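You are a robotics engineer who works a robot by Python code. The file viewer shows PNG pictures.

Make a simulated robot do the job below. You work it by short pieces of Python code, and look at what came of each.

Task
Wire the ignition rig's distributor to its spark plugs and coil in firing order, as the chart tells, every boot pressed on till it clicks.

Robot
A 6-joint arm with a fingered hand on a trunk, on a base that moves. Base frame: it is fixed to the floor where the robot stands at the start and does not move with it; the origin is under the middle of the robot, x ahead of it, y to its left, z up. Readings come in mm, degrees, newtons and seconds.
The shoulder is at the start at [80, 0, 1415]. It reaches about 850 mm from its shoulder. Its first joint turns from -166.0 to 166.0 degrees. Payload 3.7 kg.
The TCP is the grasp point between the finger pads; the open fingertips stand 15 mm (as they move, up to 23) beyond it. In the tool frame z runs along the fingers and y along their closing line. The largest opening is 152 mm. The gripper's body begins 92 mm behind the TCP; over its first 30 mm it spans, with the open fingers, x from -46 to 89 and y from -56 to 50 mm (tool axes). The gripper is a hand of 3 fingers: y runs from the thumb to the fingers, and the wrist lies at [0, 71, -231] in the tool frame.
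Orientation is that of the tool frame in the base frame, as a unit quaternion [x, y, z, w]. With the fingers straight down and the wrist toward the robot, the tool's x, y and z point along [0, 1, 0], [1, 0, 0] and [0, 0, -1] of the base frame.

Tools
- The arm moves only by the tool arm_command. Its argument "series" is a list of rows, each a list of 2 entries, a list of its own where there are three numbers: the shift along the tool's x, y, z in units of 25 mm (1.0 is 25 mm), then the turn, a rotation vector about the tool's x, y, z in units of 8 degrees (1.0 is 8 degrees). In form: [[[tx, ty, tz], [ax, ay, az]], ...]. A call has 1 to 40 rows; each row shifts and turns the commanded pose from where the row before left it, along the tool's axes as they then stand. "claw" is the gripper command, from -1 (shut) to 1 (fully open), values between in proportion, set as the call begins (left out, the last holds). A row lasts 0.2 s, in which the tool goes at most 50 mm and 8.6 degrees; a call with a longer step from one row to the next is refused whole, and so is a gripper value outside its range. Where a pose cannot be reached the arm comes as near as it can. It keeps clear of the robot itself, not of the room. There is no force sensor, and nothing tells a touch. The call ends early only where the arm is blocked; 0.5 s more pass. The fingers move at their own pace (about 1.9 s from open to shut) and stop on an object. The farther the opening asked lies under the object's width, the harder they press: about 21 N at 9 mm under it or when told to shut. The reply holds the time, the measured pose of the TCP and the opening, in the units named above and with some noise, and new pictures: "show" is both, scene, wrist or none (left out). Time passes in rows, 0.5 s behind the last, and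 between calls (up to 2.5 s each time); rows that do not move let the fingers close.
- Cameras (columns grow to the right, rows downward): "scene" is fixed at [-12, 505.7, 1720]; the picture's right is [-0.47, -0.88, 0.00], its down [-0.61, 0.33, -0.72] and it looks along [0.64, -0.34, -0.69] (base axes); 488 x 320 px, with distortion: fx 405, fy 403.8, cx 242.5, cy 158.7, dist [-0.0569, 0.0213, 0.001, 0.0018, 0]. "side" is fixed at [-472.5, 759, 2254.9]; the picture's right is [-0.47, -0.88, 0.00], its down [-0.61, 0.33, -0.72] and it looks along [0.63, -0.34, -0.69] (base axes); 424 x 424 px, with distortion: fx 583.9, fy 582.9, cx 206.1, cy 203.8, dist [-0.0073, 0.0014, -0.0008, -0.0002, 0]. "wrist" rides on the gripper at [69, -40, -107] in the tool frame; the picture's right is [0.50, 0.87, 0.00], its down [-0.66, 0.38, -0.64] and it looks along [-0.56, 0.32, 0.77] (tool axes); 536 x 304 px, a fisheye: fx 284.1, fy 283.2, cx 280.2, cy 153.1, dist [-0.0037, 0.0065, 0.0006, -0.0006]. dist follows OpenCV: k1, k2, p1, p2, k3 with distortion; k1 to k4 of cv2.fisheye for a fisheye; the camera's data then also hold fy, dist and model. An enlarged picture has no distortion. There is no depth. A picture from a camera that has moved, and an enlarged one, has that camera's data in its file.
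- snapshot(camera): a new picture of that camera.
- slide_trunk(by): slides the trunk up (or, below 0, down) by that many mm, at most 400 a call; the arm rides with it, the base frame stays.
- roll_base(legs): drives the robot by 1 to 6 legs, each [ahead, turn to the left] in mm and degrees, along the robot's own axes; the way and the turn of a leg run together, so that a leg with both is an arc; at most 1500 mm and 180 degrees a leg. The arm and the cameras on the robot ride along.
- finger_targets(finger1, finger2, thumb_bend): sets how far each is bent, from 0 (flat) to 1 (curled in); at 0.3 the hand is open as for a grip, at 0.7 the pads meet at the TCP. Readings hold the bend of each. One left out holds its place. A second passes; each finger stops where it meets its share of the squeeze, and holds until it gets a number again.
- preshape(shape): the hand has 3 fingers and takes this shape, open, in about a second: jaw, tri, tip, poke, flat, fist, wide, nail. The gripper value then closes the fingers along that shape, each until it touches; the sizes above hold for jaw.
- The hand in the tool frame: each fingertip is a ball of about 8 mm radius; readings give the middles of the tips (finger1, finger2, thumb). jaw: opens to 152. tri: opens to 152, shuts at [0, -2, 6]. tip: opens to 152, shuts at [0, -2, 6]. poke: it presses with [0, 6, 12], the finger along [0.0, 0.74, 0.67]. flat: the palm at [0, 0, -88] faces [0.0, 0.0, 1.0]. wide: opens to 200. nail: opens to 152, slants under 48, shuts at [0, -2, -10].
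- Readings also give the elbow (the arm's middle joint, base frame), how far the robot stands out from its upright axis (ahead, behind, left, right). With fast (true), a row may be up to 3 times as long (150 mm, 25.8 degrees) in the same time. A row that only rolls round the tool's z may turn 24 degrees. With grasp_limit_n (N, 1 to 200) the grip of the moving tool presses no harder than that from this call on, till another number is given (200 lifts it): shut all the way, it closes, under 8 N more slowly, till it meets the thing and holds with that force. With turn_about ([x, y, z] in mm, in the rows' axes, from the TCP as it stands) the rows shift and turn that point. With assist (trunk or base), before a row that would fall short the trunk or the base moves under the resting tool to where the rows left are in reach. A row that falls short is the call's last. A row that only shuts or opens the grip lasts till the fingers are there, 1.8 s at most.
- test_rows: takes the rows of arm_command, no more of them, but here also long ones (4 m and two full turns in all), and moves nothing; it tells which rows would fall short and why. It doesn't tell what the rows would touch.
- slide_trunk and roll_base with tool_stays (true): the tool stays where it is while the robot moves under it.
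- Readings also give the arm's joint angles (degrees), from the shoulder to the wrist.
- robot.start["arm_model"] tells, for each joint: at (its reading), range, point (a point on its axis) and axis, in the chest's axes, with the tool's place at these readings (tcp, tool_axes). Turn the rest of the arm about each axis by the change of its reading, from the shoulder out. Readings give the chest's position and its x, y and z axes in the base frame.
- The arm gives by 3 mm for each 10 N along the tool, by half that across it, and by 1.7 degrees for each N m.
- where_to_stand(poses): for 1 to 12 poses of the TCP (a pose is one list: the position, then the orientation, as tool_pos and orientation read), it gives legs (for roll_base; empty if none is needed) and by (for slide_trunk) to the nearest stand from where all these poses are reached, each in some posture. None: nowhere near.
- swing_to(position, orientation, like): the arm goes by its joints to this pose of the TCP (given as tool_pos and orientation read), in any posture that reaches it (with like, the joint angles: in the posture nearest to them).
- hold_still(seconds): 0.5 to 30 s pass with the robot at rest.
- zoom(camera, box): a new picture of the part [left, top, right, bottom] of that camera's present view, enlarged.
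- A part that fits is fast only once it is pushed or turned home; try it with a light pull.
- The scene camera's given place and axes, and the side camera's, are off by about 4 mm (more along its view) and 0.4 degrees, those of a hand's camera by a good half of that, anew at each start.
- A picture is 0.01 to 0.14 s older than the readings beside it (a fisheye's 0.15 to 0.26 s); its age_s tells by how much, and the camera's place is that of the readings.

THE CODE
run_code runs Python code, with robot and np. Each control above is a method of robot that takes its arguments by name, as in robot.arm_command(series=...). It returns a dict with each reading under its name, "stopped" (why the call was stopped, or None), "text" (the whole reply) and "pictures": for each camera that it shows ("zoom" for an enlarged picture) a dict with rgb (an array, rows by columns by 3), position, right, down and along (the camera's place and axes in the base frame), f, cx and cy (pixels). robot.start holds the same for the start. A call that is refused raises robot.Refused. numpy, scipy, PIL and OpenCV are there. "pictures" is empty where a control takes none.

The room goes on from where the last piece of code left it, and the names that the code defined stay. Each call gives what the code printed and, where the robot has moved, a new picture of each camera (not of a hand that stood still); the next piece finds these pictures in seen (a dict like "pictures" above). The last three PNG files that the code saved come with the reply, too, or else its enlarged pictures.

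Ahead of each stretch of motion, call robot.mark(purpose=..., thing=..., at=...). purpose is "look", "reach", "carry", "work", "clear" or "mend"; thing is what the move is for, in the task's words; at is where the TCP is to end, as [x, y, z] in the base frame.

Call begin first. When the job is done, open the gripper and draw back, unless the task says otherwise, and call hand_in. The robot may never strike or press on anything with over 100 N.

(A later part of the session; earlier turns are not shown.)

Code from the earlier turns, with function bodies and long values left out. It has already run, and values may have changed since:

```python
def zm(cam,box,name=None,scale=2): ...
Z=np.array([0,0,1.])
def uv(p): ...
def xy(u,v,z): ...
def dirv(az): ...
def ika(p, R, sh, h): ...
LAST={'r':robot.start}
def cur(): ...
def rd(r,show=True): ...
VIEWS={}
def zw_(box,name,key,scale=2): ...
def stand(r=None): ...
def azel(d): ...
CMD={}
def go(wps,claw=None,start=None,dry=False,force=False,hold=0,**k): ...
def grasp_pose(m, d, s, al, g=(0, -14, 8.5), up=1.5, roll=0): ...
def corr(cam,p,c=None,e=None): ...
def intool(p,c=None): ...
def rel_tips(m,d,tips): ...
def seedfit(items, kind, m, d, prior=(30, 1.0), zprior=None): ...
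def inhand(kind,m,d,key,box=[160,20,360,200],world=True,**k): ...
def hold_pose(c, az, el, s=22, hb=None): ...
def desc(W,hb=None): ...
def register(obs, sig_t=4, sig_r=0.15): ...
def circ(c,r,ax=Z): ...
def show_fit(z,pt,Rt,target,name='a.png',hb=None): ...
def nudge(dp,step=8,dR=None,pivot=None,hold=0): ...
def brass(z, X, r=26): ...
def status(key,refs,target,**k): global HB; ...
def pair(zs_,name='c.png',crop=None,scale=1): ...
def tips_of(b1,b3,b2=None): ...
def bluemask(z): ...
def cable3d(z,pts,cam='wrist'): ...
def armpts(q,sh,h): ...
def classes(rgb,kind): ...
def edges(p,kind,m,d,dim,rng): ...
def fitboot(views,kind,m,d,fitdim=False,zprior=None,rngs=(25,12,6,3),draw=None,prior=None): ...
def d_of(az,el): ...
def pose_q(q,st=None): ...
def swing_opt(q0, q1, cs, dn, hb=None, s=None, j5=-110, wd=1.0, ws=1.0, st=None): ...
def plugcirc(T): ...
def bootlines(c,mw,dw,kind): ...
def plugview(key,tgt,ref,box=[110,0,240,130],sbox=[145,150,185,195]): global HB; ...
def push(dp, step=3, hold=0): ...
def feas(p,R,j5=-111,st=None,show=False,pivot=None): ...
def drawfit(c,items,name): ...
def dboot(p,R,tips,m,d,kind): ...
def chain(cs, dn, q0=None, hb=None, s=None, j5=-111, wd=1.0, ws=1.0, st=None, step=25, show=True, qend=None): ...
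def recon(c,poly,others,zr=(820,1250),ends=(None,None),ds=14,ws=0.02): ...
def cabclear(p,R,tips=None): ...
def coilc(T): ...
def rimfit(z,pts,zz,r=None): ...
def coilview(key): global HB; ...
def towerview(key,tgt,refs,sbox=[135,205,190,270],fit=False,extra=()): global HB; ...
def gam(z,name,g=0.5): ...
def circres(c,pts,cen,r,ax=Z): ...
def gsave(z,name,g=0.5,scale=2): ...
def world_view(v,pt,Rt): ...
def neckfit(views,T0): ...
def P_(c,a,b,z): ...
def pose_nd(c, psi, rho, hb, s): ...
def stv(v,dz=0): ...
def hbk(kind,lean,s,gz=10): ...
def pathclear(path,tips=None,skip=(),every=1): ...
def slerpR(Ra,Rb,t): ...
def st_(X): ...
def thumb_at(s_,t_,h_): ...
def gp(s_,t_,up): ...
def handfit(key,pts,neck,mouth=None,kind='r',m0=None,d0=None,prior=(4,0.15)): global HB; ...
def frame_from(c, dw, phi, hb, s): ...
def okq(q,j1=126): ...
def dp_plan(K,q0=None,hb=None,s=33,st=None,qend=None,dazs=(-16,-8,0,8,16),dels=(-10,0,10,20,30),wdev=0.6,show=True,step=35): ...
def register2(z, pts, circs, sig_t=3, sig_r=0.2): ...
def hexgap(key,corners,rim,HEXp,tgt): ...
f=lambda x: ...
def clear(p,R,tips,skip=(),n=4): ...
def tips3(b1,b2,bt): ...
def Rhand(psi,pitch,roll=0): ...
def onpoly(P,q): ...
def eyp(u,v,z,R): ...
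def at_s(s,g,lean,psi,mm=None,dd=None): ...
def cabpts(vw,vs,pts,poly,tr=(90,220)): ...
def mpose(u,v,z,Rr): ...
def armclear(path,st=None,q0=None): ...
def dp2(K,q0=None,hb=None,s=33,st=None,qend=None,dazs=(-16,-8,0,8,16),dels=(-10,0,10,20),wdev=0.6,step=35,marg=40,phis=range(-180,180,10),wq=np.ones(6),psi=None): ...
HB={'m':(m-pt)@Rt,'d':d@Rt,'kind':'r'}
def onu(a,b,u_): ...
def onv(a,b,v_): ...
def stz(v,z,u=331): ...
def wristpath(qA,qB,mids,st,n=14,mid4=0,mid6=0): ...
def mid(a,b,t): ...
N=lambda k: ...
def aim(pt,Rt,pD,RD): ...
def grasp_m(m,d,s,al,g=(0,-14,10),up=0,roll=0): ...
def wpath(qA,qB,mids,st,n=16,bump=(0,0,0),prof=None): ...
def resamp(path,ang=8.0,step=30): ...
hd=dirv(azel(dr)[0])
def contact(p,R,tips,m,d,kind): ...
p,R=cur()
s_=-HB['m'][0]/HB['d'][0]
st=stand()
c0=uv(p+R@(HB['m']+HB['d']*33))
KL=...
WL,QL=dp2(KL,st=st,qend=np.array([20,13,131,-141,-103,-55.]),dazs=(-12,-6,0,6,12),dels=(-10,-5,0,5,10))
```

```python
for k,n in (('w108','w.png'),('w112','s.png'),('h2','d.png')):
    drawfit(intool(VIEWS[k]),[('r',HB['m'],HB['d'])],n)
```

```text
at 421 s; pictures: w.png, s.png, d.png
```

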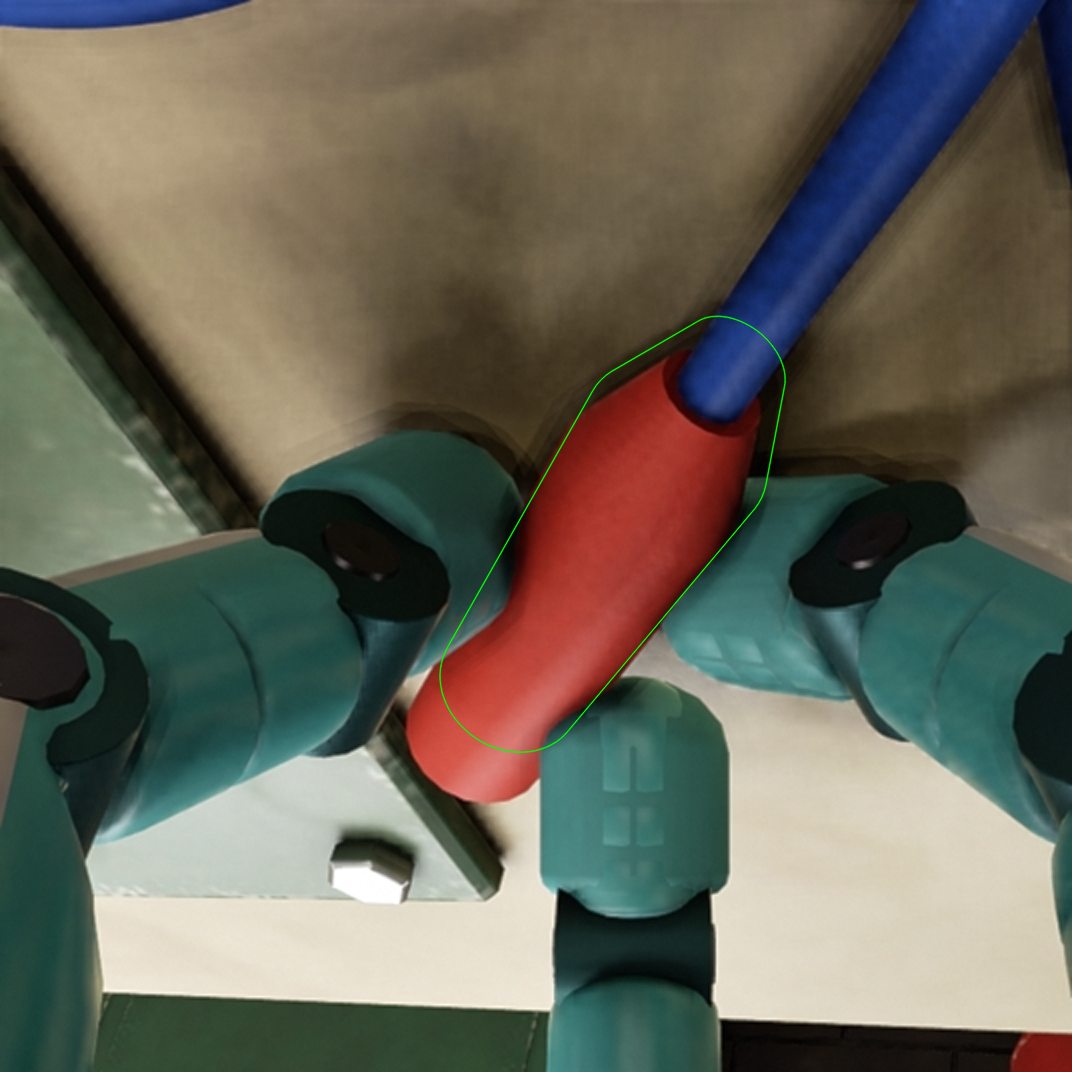

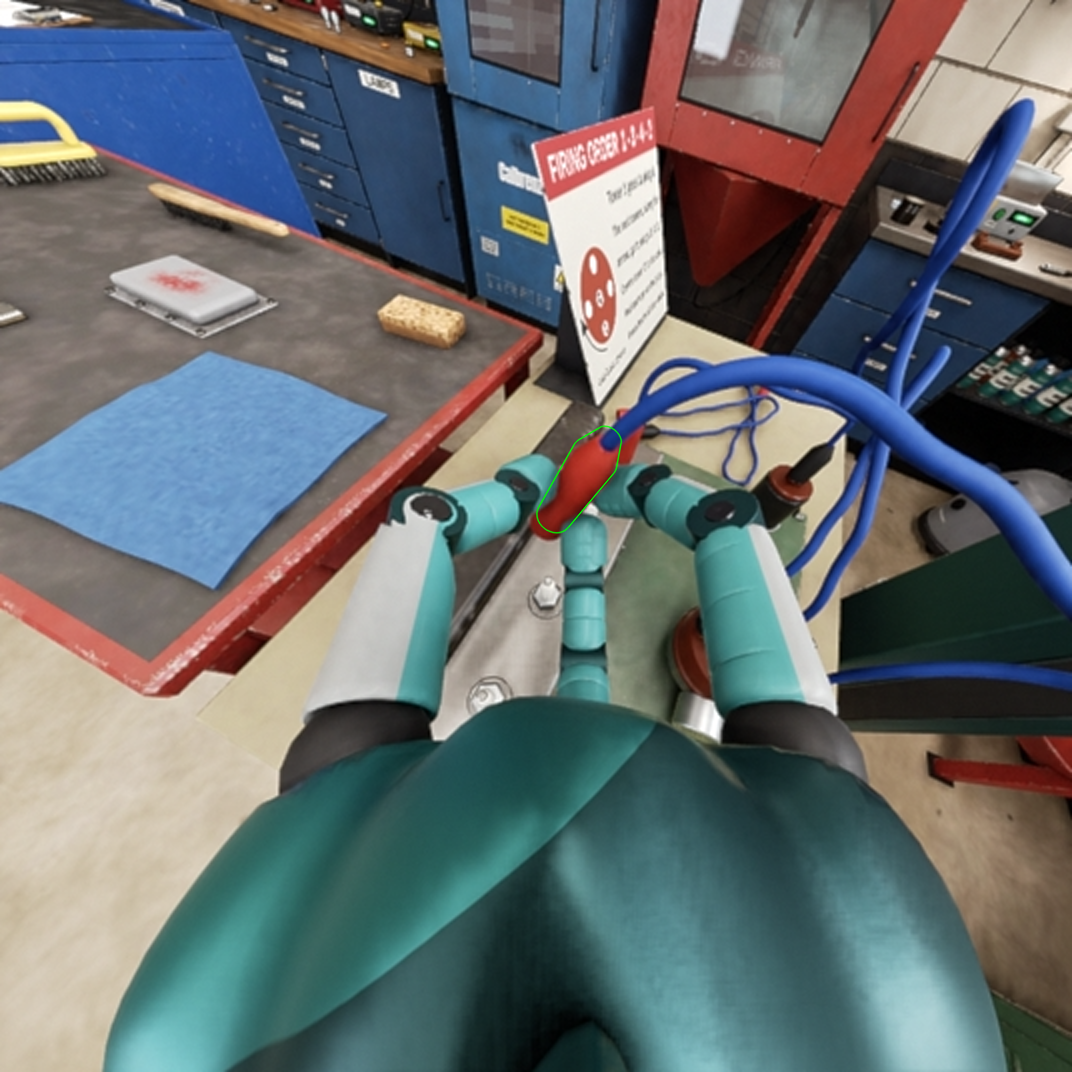

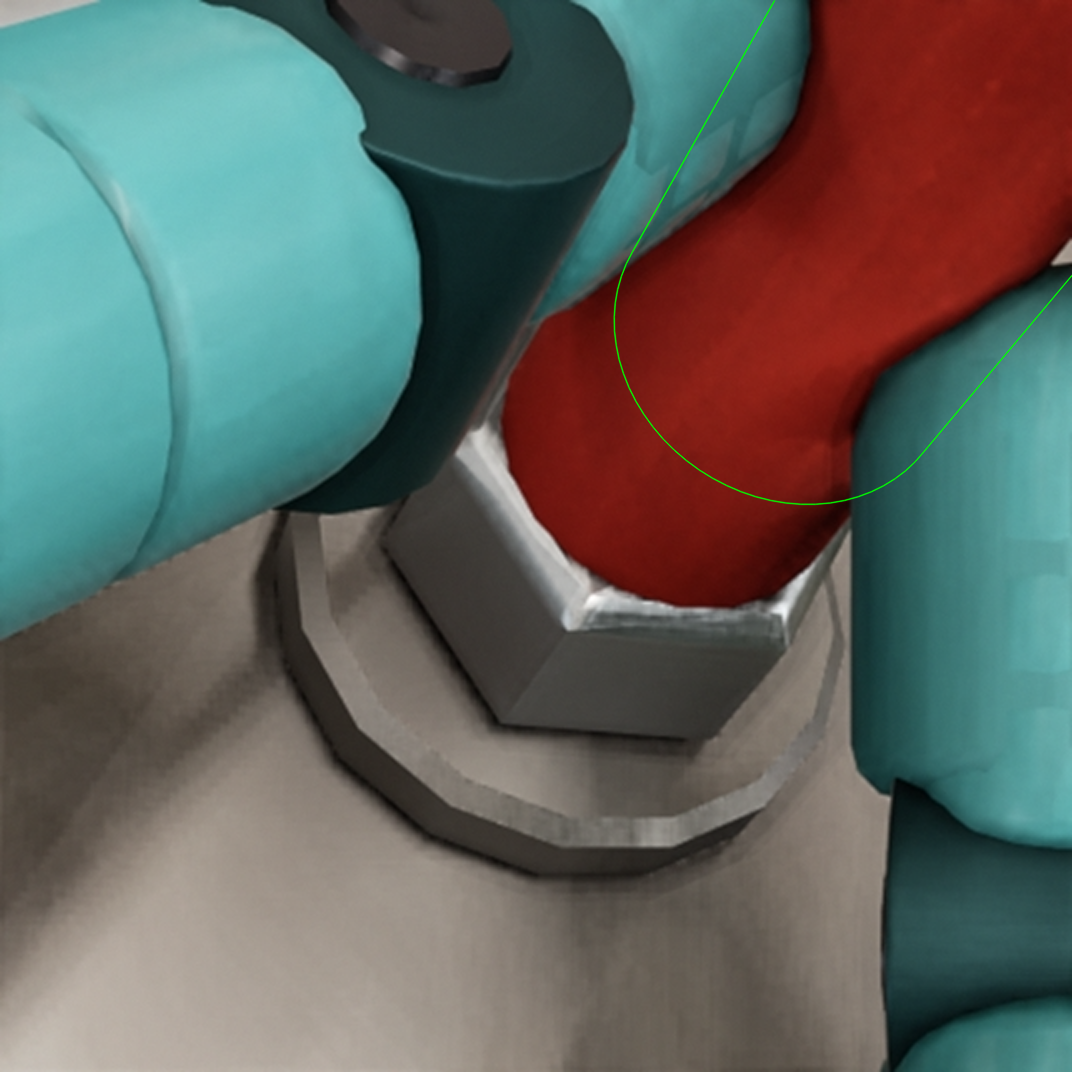

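```python
v=intool(VIEWS['w108'])
m_,d_,e=seedfit([(v,[(590,408),(560,455),(530,510),(440,665),(408,720),(412,755),(440,790),(480,801),(515,795),(537,775),(620,672),(660,625),(742,520),(755,440),(630,383),(672,352)],(712,394),None)],'r',HB['m'],HB['d'],prior=(8,0.2))
s_=-m_[0]/d_[0]; print(m_.round(1),d_.round(3),'lean',np.degrees(np.arcsin(-d_[2])).round(1),'s',s_,m_+d_*s_,e,rel_tips(m_,d_,LAST['r']['fingertips']))
p,R=VIEWS['w108']['tcp']; print(uv(p+R@m_),azel(R@d_),'thumb z',(p+R@np.array([0,-20.5,9.5]))[2], azel(R[:,1]))
drawfit(v,[('r',m_,d_)],'a.png')
p,R=cur(); print('now thumb z',(p+R@np.array([0,-20.2,9.5]))[2],'f1',(p+R@np.array([10.3,7.4,6]))[2])
```

```text
[-32.8  -4.7  24.1] [ 0.95 -0.05 -0.29] lean 17.0 s 34.34590235969198 [ 0.   -6.36 14.09] 1.21 [[45.9, 15.1, -4.7], [24.5, 16.1, -10.0], [36.3, 14.4, -4.4]]
[607.06 -74.05 827.65] (-42.1, -2.6) thumb z 830.4453150828408 (-134.8, 0.0)
now thumb z 832.8764042740909 f1 833.9429663758456
at 421 s; pictures: a.png
```

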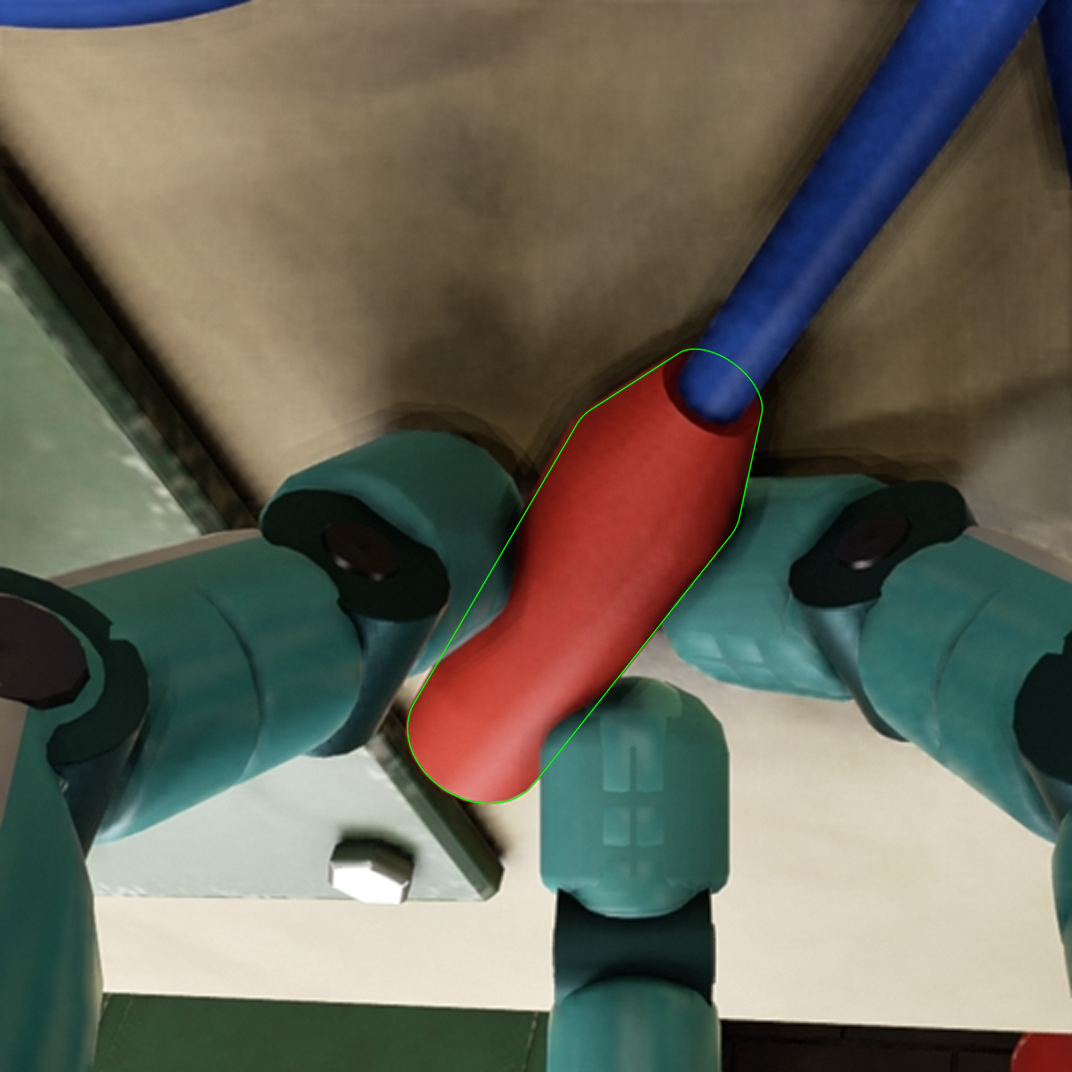

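```python
robot.mark(purpose='carry',thing='red boot of lead 1 to plug 1',at=WL[-1][0].round().tolist())
pL,RL,_=WL[0]
go([(CMD['p']+Z*10,slerpR(CMD['R'],RL,0.1),7),(pL,RL,12)],start=(CMD['p'],CMD['R']))
z=zw_([190,40,340,190],'w.png','c_g4'); drawfit(intool(z),[('r',HB['m'],HB['d'])],'a.png')
```

```text
rows 5 nan 0 min [  96.   16.   34.  -37. -107.    5.] max [106.  31.  62. -26. -99.  13.] end [  96.   16.   62.  -37. -107.   13.] maxstep 7.0
t 422.6 stop None pos [752.7, -68.7, 886.5] uv [ 686.04 -317.21  886.5 ] q [96.5, 15.4, 0.0, 63.1, -37.1, -107.3, 13.0] bend [0.67, 0.67, 0.67] tips [[12.5, 7.2, 6.4], [-11.8, 6.7, 7.2], [-0.1, -18.5, 9.4]] w 13.9 chest [391.7, -78.1, 1473.2] base [390.9, -80.9, 111.0]
   err uv [0.38, -0.07, 0.58] rot(tool) [-0.16, 0.01, 0.1]
at 423 s; pictures: scene, wrist, side, w.png, a.png
```

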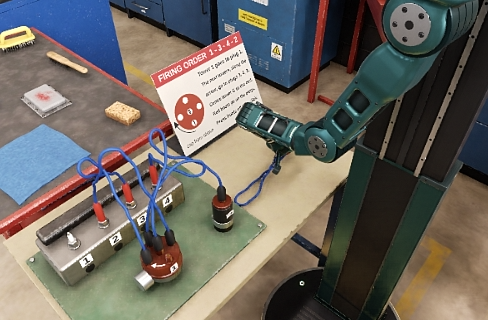

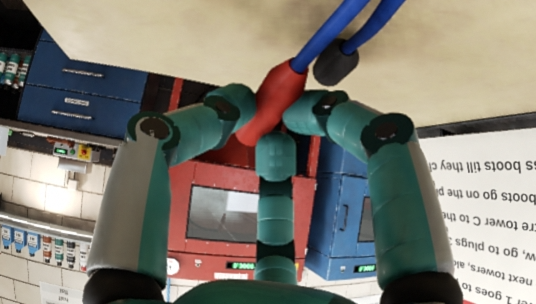

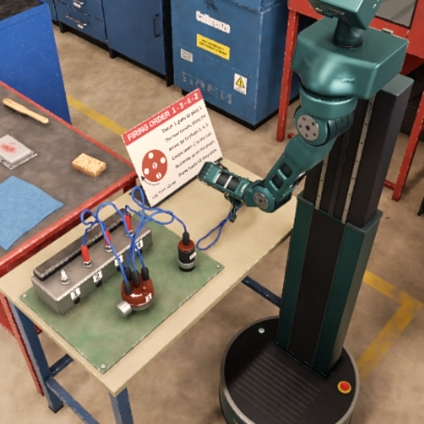

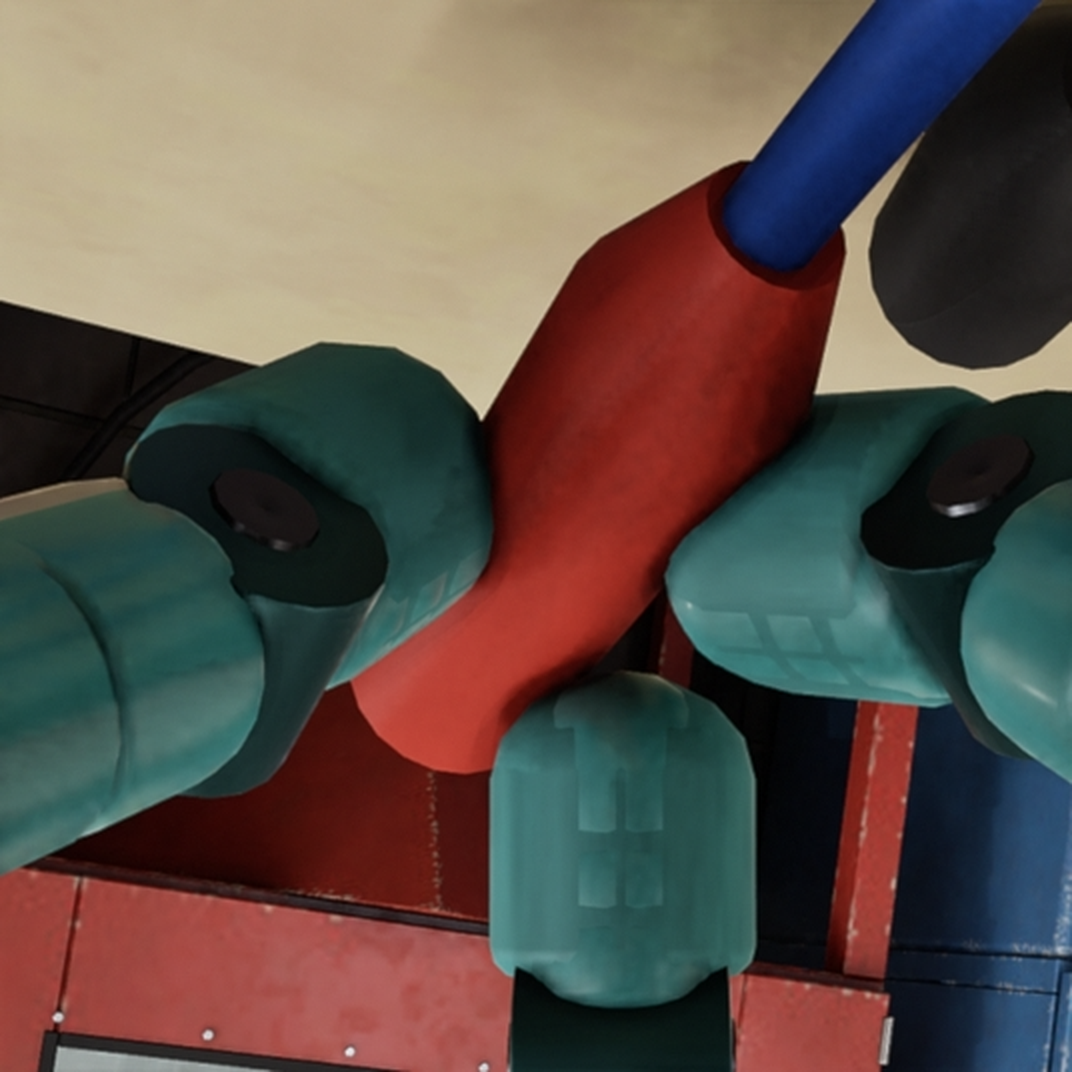

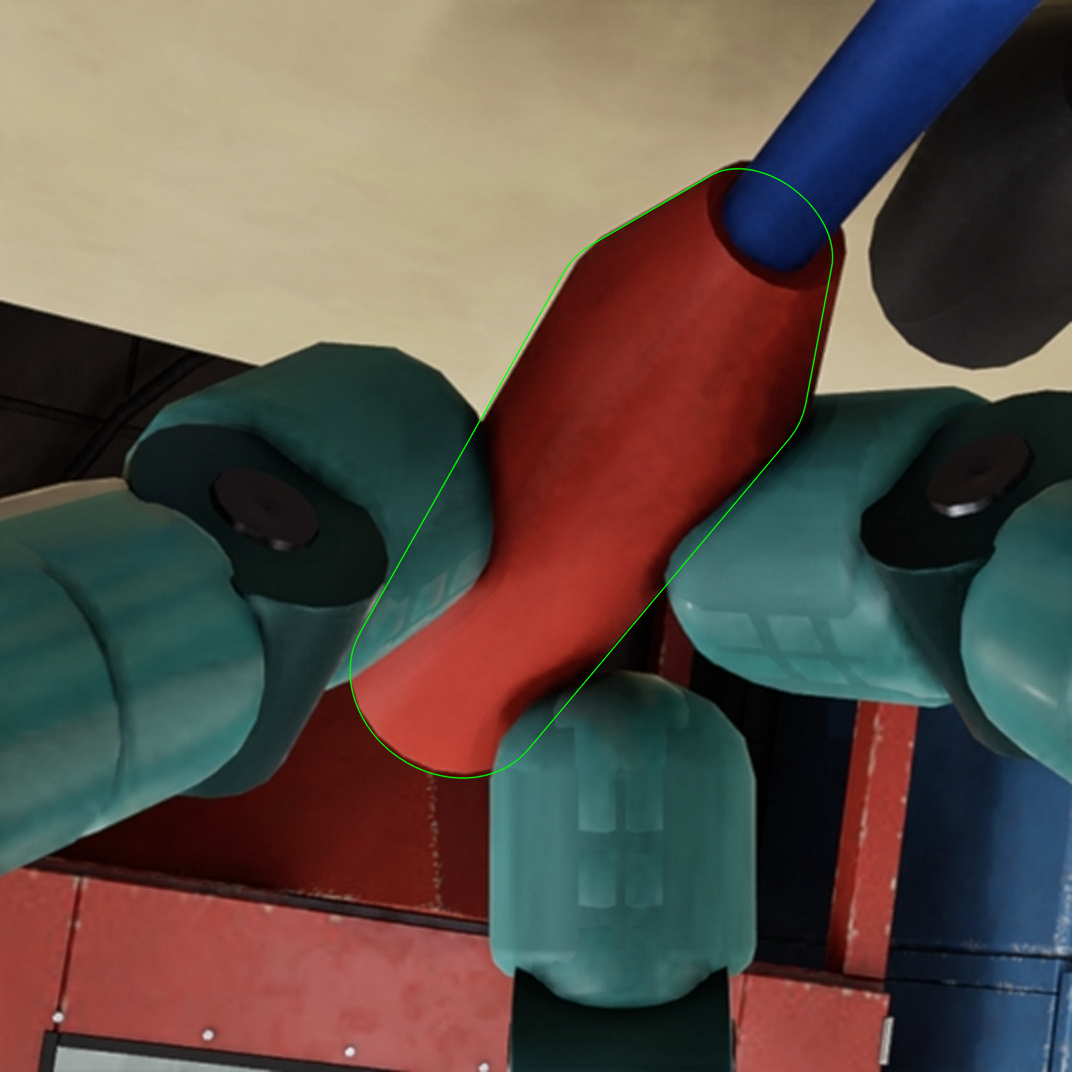

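```python
path=go(WL[1:5],dry=True,start=(CMD['p'],CMD['R']))
if path:
    print(pathclear(path),armclear(path))
    go([(w[0],w[1],30) for w in WL[1:5]],start=(CMD['p'],CMD['R']))
    z=zw_([190,40,340,190],'w.png','c_g5'); drawfit(intool(z),[('r',HB['m'],HB['d'])],'a.png')
    zs=zm('scene',[190,10,390,230],'s.png')
```

```text
rows 14 nan 0 min [  41.  -20.   62. -110. -110.  -13.] max [  96.   16.  135.  -37. -107.   15.] end [  41.  -19.  135. -110. -110.  -13.] maxstep 9.0
[('chart', (44.0, 5)), ('table', (46.9, 0)), ('cab_b', (74, 4)), ('cab_e', (79, 5)), ('coil', (89.6, 4)), ('can', (120.9, 3)), ('board', (130.1, 0))] [('coil', (72, 4)), ('b', (81, 4)), ('e', (87, 5)), ('chart', (185, 0))]
rows 16 nan 0 min [  41.  -20.   62. -110. -110.  -13.] max [  96.   16.  135.  -37. -106.   15.] end [  41.  -19.  135. -110. -110.  -13.] maxstep 9.0
t 426.6 stop None pos [633.5, 64.1, 1282.2] uv [ 618.3  -152.12 1282.2 ] q [40.2, -18.9, 0.0, 135.0, -110.5, -110.5, -13.4] bend [0.67, 0.67, 0.67] tips [[12.5, 7.2, 6.4], [-11.8, 6.7, 7.2], [-0.3, -17.8, 8.9]] w 12.9 chest [392.4, -78.0, 1473.2] base [390.9, -80.9, 111.0]
   err uv [-1.89, 1.47, 0.08] rot(tool) [0.03, 0.16, -0.16]
at 428 s; pictures: scene, wrist, side, w.png, a.png, s.png
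```

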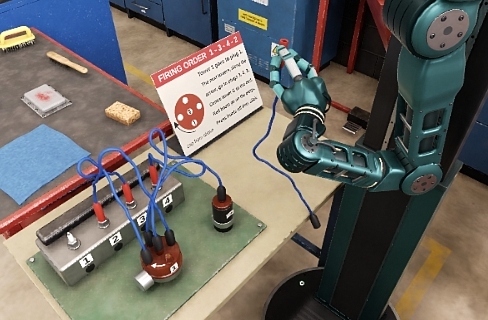

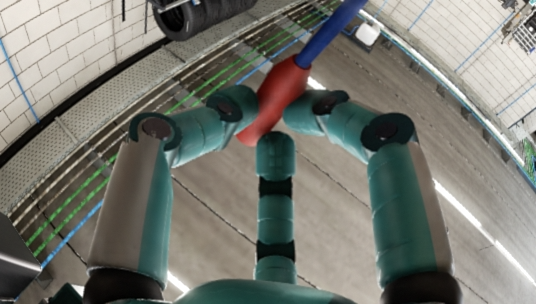

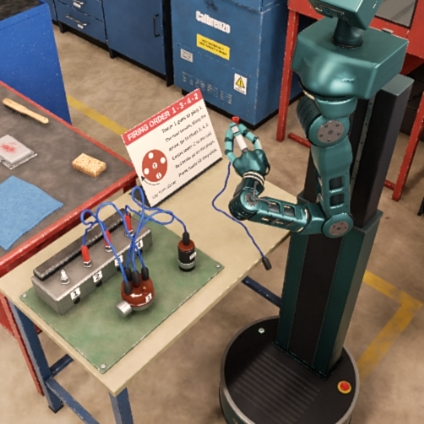

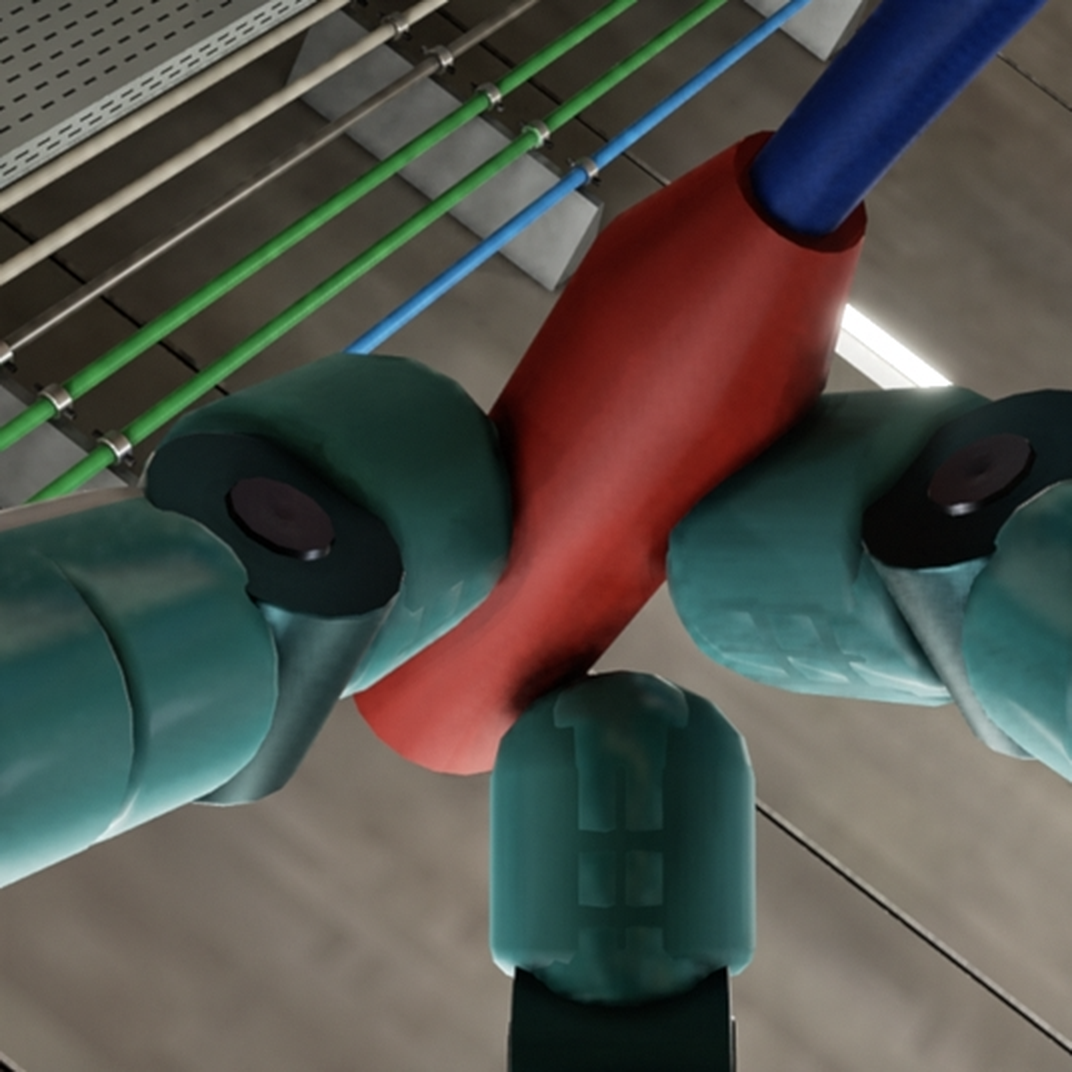

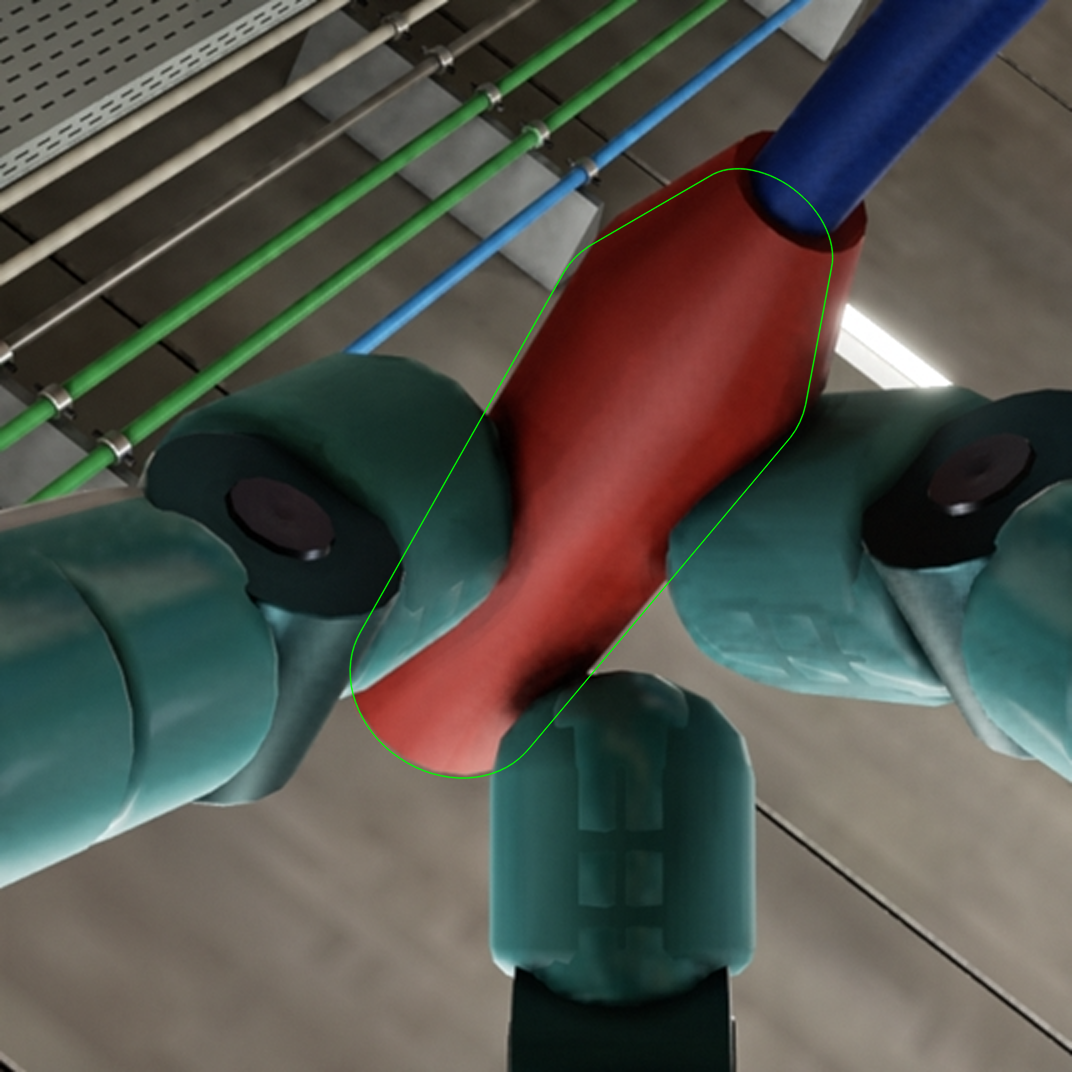

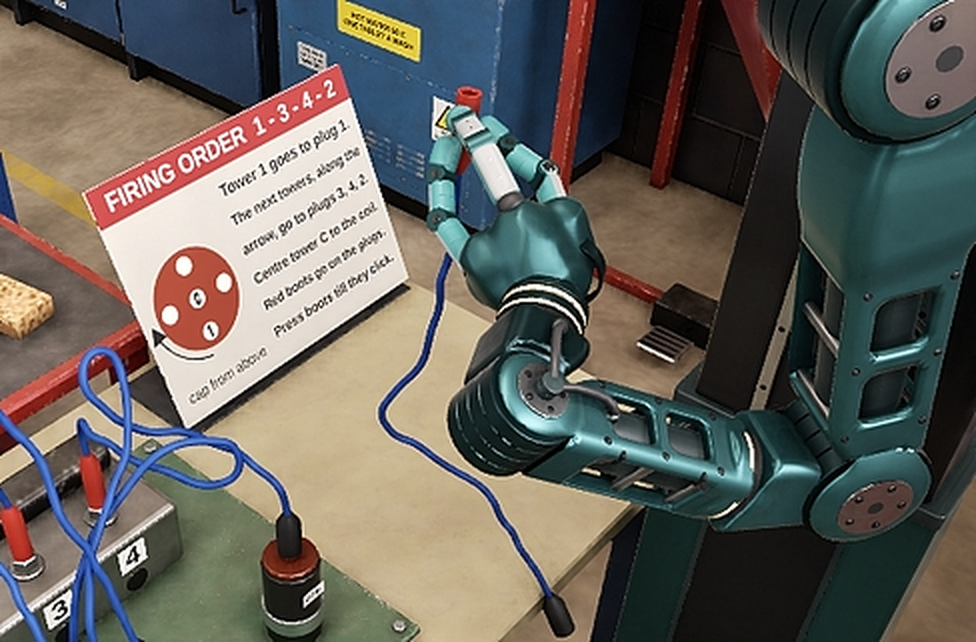

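```python
HB3=dict(HB)
handfit('c_g5',[(600,235),(555,305),(500,402),(356,698),(375,738),(420,766),(460,774),(490,771),(595,668),(660,590),(825,388),(845,310),(862,250),(680,180),(745,137)],(801,191),kind='r',prior=(6,0.15))
s_=-HB['m'][0]/HB['d'][0]; print('s',s_,HB['m']+HB['d']*s_)
zs=zm('scene',[285,185,345,245],'s.png'); zd=zm('side',[240,235,295,290],'d.png')
```

```text
m [-24.8  -4.3  26.6] d [0.937, -0.047, -0.348] lean 20.3 yaw -2.9 e 0.67 [[41.4, 14.7, -6.0], [18.4, 18.1, -13.7], [29.7, 14.6, -8.1]]
s 26.467293140132313 [ 0.   -5.49 17.4 ]
at 428 s; pictures: a.png, s.png, d.png
```

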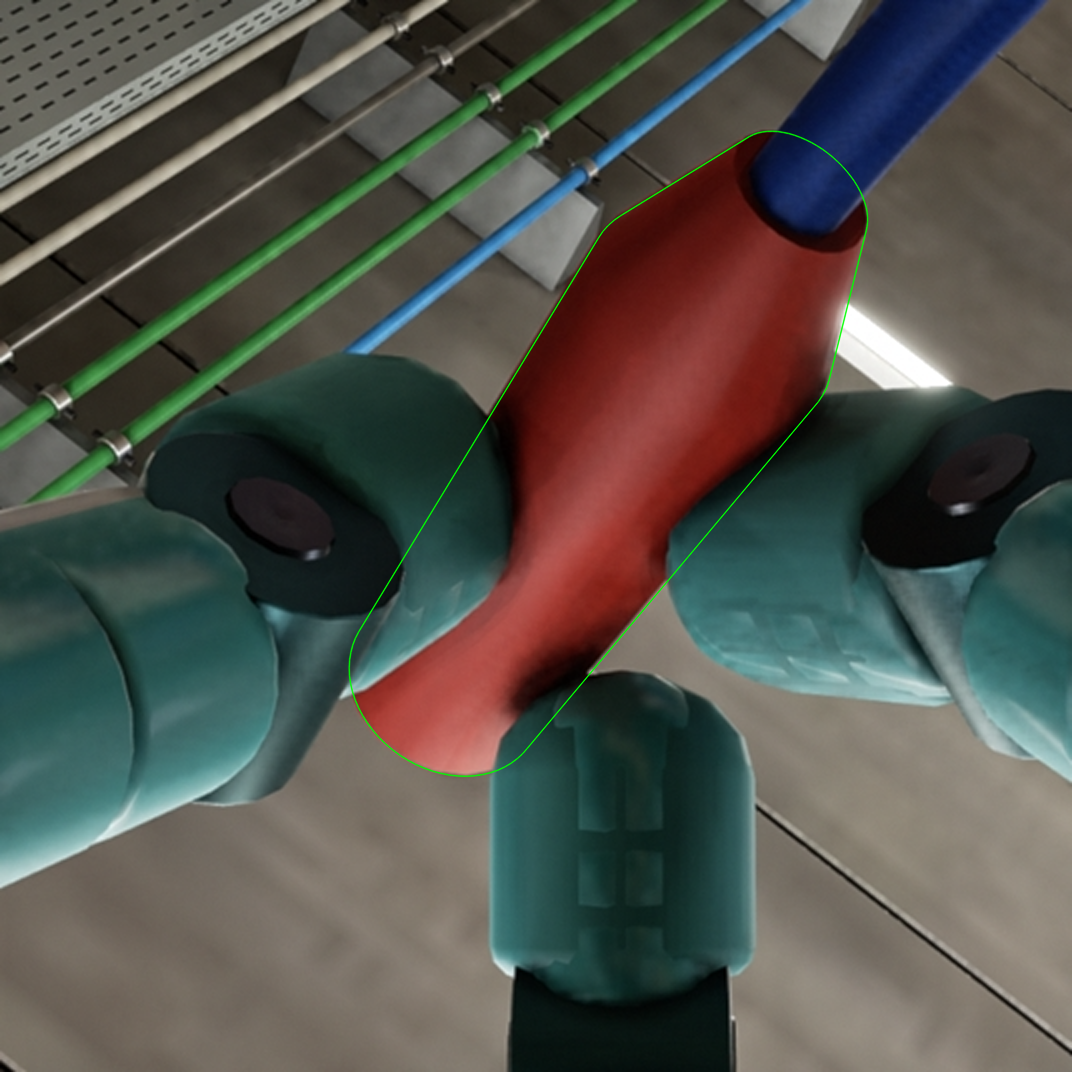

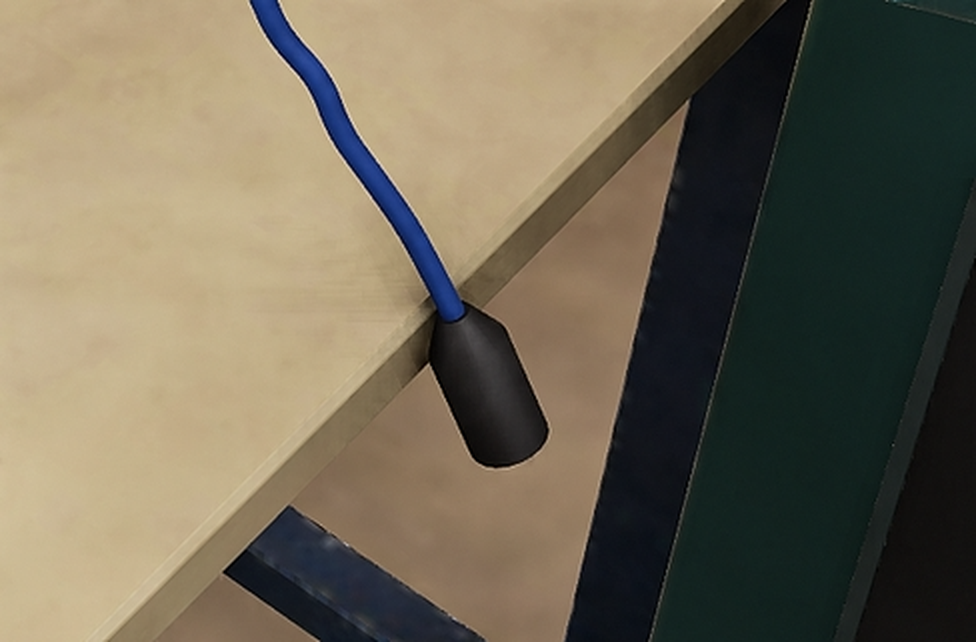

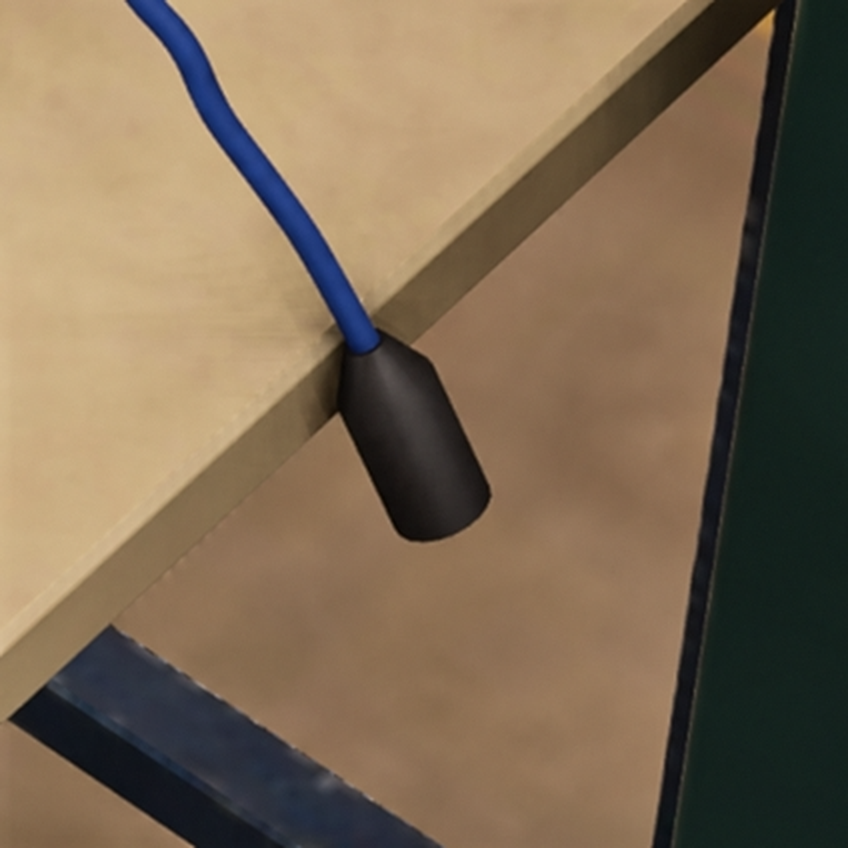

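```python
z=zw_([190,40,340,190],'w.png','c_g6'); drawfit(intool(z),[('r',HB['m'],HB['d'])],'a.png')
print(z.get('age_s'),[k for k in z.keys()])
a=np.asarray(VIEWS['c_g5']['rgb'],float); b=np.asarray(z['rgb'],float)
def redm(x): return (x[...,0]>1.5*x[...,1])&(x[...,0]>1.5*x[...,2])&(x[...,0]>30)
for x in (a,b):
    mk_=redm(x); yy,xx=np.nonzero(mk_); print(mk_.sum(),xx.mean().round(2),yy.mean().round(2),np.percentile(yy,0.3),np.percentile(xx,99.7))
cs_,cd_=corr('scene',zs),corr('side',zd)
mk,dk,e=seedfit([(cs_,[(430,358),(445,400),(470,455),(495,467),(530,459),(548,432),(530,390),(505,328)],(452,312),None),(cd_,[(340,408),(365,465),(398,532),(425,542),(470,527),(490,495),(460,425),(430,360)],(363,342),None)],'k',xy(480,-130,790),d_of(0,45),prior=(60,1.0)); print(uv(mk),uv(mk+dk*46.5),azel(dk),e)
```

```text
0.202 ['position', 'right', 'down', 'along', 'f', 'cx', 'cy', 'age_s', 'rgb', 'tcp']
30873 312.4 219.52 73.0 428.0
30702 312.17 219.52 73.0 427.0
[ 480.69 -185.48  774.79] [ 501.05 -180.65  816.32] (13.3, 63.3) 0.72
at 428 s; pictures: w.png, a.png
```

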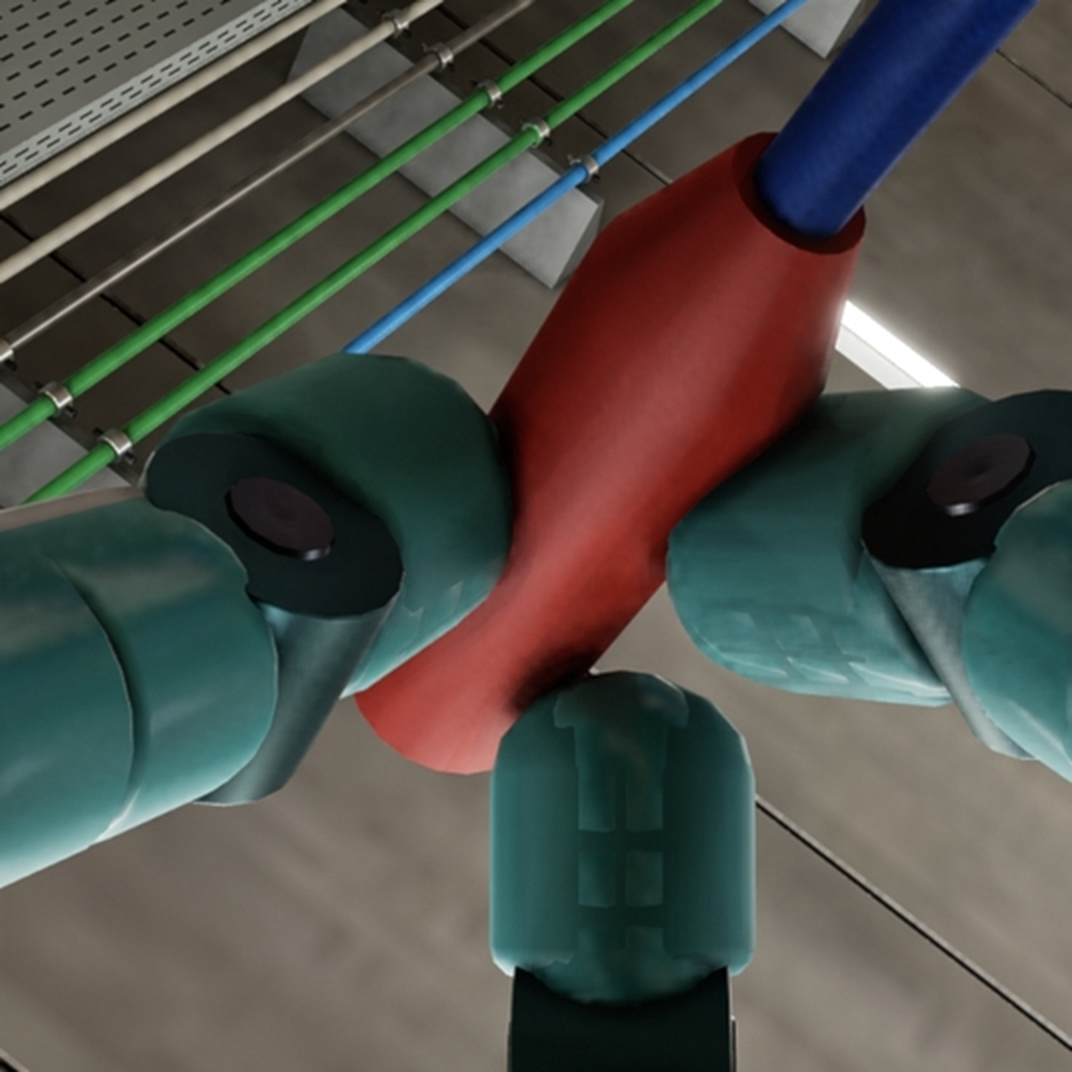

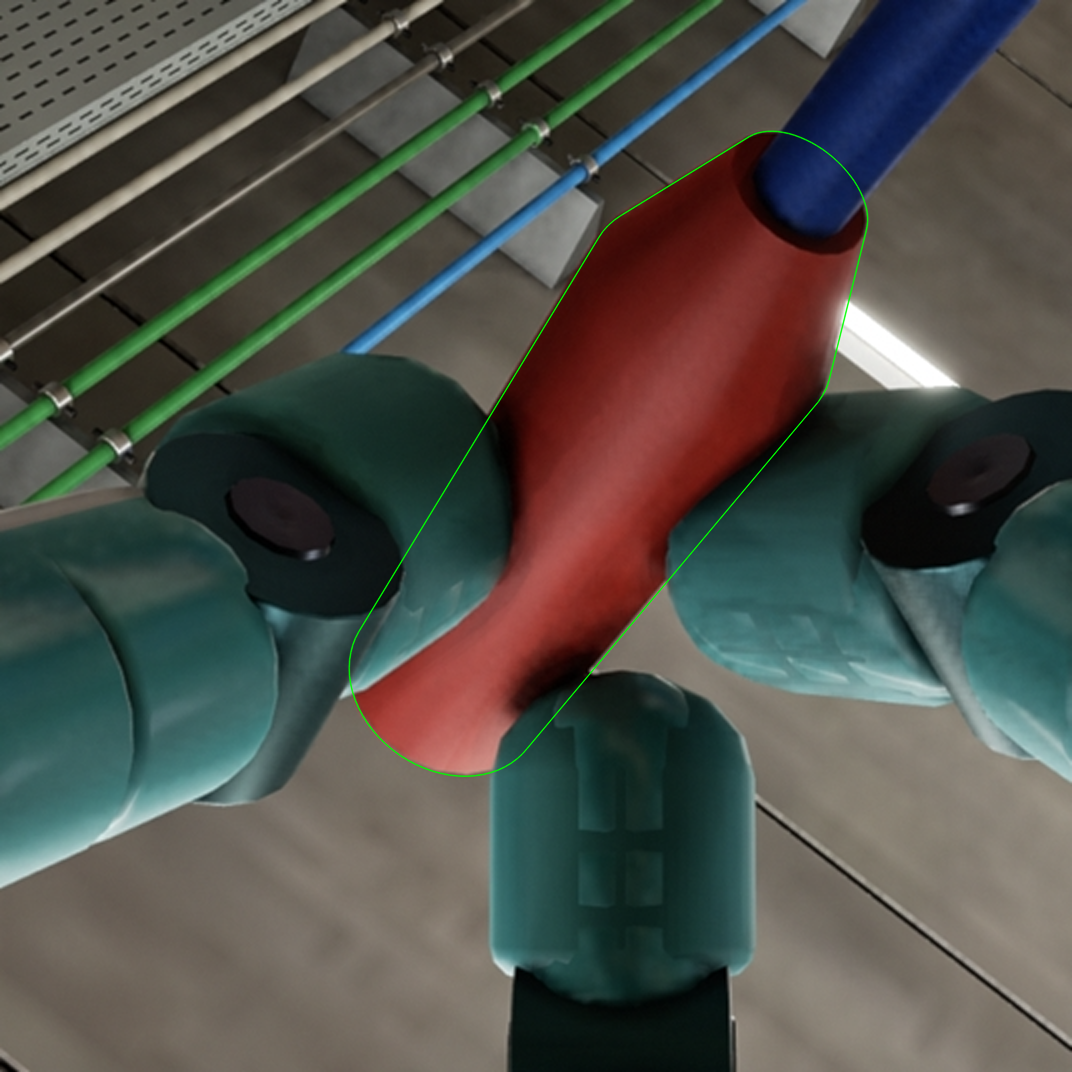

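```python
st=stand()
for u_,v_ in ((580,-400),(580,-330),(620,-380),(620,-300),(660,-300),(570,-260)):
    o=[]
    for az in (0,20,40,60,80):
        d=dirv(az); p,R=grasp_pose(xy(u_,v_,828.5)-d*33,d,33,14,(0,-12,12),0,1)
        s=[q for q in ika(p,R,*st) if q[4]<0]; o.append((az,s[0].round().astype(int).tolist() if s else None))
    print(u_,v_,o)
```

```text
580 -400 [(0, None), (20, None), (40, None), (60, [129, 32, 33, -17, -105, -1]), (80, [126, 23, 49, -27, -106, -19])]
580 -330 [(0, [136, 26, 45, 21, -109, 50]), (20, [131, 27, 44, 11, -112, 36]), (40, [126, 25, 47, 0, -115, 20]), (60, [121, 21, 54, -12, -116, 4]), (80, [117, 15, 62, -23, -114, -13])]
620 -380 [(0, None), (20, None), (40, None), (60, None), (80, [121, 30, 37, -24, -103, -12])]
620 -300 [(0, [129, 29, 39, 25, -104, 55]), (20, [124, 32, 34, 15, -106, 41]), (40, [120, 30, 37, 4, -110, 27]), (60, [115, 26, 44, -7, -113, 11]), (80, [111, 21, 53, -18, -113, -6])]
660 -300 [(0, None), (20, None), (40, None), (60, None), (80, [109, 32, 33, -16, -105, -1])]
570 -260 [(0, [129, 13, 65, 26, -113, 60]), (20, [123, 15, 63, 17, -117, 45]), (40, [118, 14, 63, 6, -120, 30]), (60, [112, 12, 67, -5, -122, 13]), (80, [107, 8, 72, -17, -120, -4])]
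at 428 s; pictures: none, as the robot has not moved
```

```python
for (u_,v_,az) in ((612,-375,68),(612,-365,72),(605,-360,70),(620,-360,75)):
  for al in (14,17):
    d=dirv(az); p,R=grasp_pose(xy(u_,v_,828.5)-d*33,d,33,al,(0,-12,12),0,0); print(u_,v_,az,al,[q.round().astype(int).tolist() for q in ika(p,R,*st) if q[4]<0])
d=dirv(72); pF,RF=grasp_pose(xy(612,-365,828.5)-d*33,d,33,15,(0,-12,12),0,0); qF=[q for q in ika(pF,RF,*st) if q[4]<0][0]
KD1=[((705,-135,1325),60,-84),((790,-85,1355),60,-86)]
KD2=[((765,-150,1285),60,-80),((715,-235,1170),60,-66),((665,-305,1050),62,-48),((632,-345,940),66,-27),((617,-361,872),70,-9)]
WD,QD=dp2(KD1+KD2,st=st,qend=qF,dazs=(-12,-6,0,6,12),dels=(-10,-5,0,5,10))
```

```text
612 -375 68 14 [[123, 31, 36, -17, -105, -3]]
612 -375 68 17 [[121, 31, 35, -19, -105, 0]]
612 -365 72 14 [[121, 28, 42, -19, -107, -6]]
612 -365 72 17 [[119, 27, 42, -20, -107, -3]]
605 -360 70 14 [[121, 26, 45, -18, -109, -5]]
605 -360 70 17 [[120, 26, 45, -19, -109, -2]]
620 -360 75 14 [[120, 28, 42, -20, -107, -7]]
620 -360 75 17 [[118, 28, 41, -21, -106, -4]]
[  52.   -6.  129. -107.  -95.   -8.] [ 705. -135. 1325.] (40.0, -79.0) z (-24.1, 25.5) y (71.7, 12.1) wrist [ 523.   26. 1241.]
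[  57.    5.  120. -100.  -82.   -4.] [ 790.  -85. 1355.] (40.0, -76.0) z (-15.1, 28.9) y (82.3, 13.2) wrist [ 589.   44. 1259.]
[ 60.   0. 118. -95. -93.   4.] [ 765. -150. 1285.] (60.0, -70.0) z (-27.9, 22.5) y (71.9, 22.3) wrist [ 583.   22. 1225.]
[  67.   -7.  115.  -82. -104.   14.] [ 715. -235. 1170.] (74.8, -61.0) z (-42.2, 8.6) y (52.8, 29.9) wrist [ 572.  -21. 1177.]
[  80.  -11.  109.  -63. -104.   20.] [ 665. -305. 1050.] (79.9, -48.0) z (-53.5, -8.4) y (30.9, 33.6) wrist [ 573.  -80. 1133.]
[  96.   -4.   95.  -45. -107.   16.] [ 632. -345.  940.] (79.5, -32.0) z (-67.6, -30.3) y (4.7, 27.5) wrist [ 617. -147. 1104.]
[ 107.    9.   75.  -36. -111.    5.] [ 617. -361.  872.] (82.1, -19.0) z (-83.4, -49.5) y (-6.8, 11.3) wrist [ 672. -216. 1077.]
cost 6713
at 428 s; pictures: none, as the robot has not moved
```

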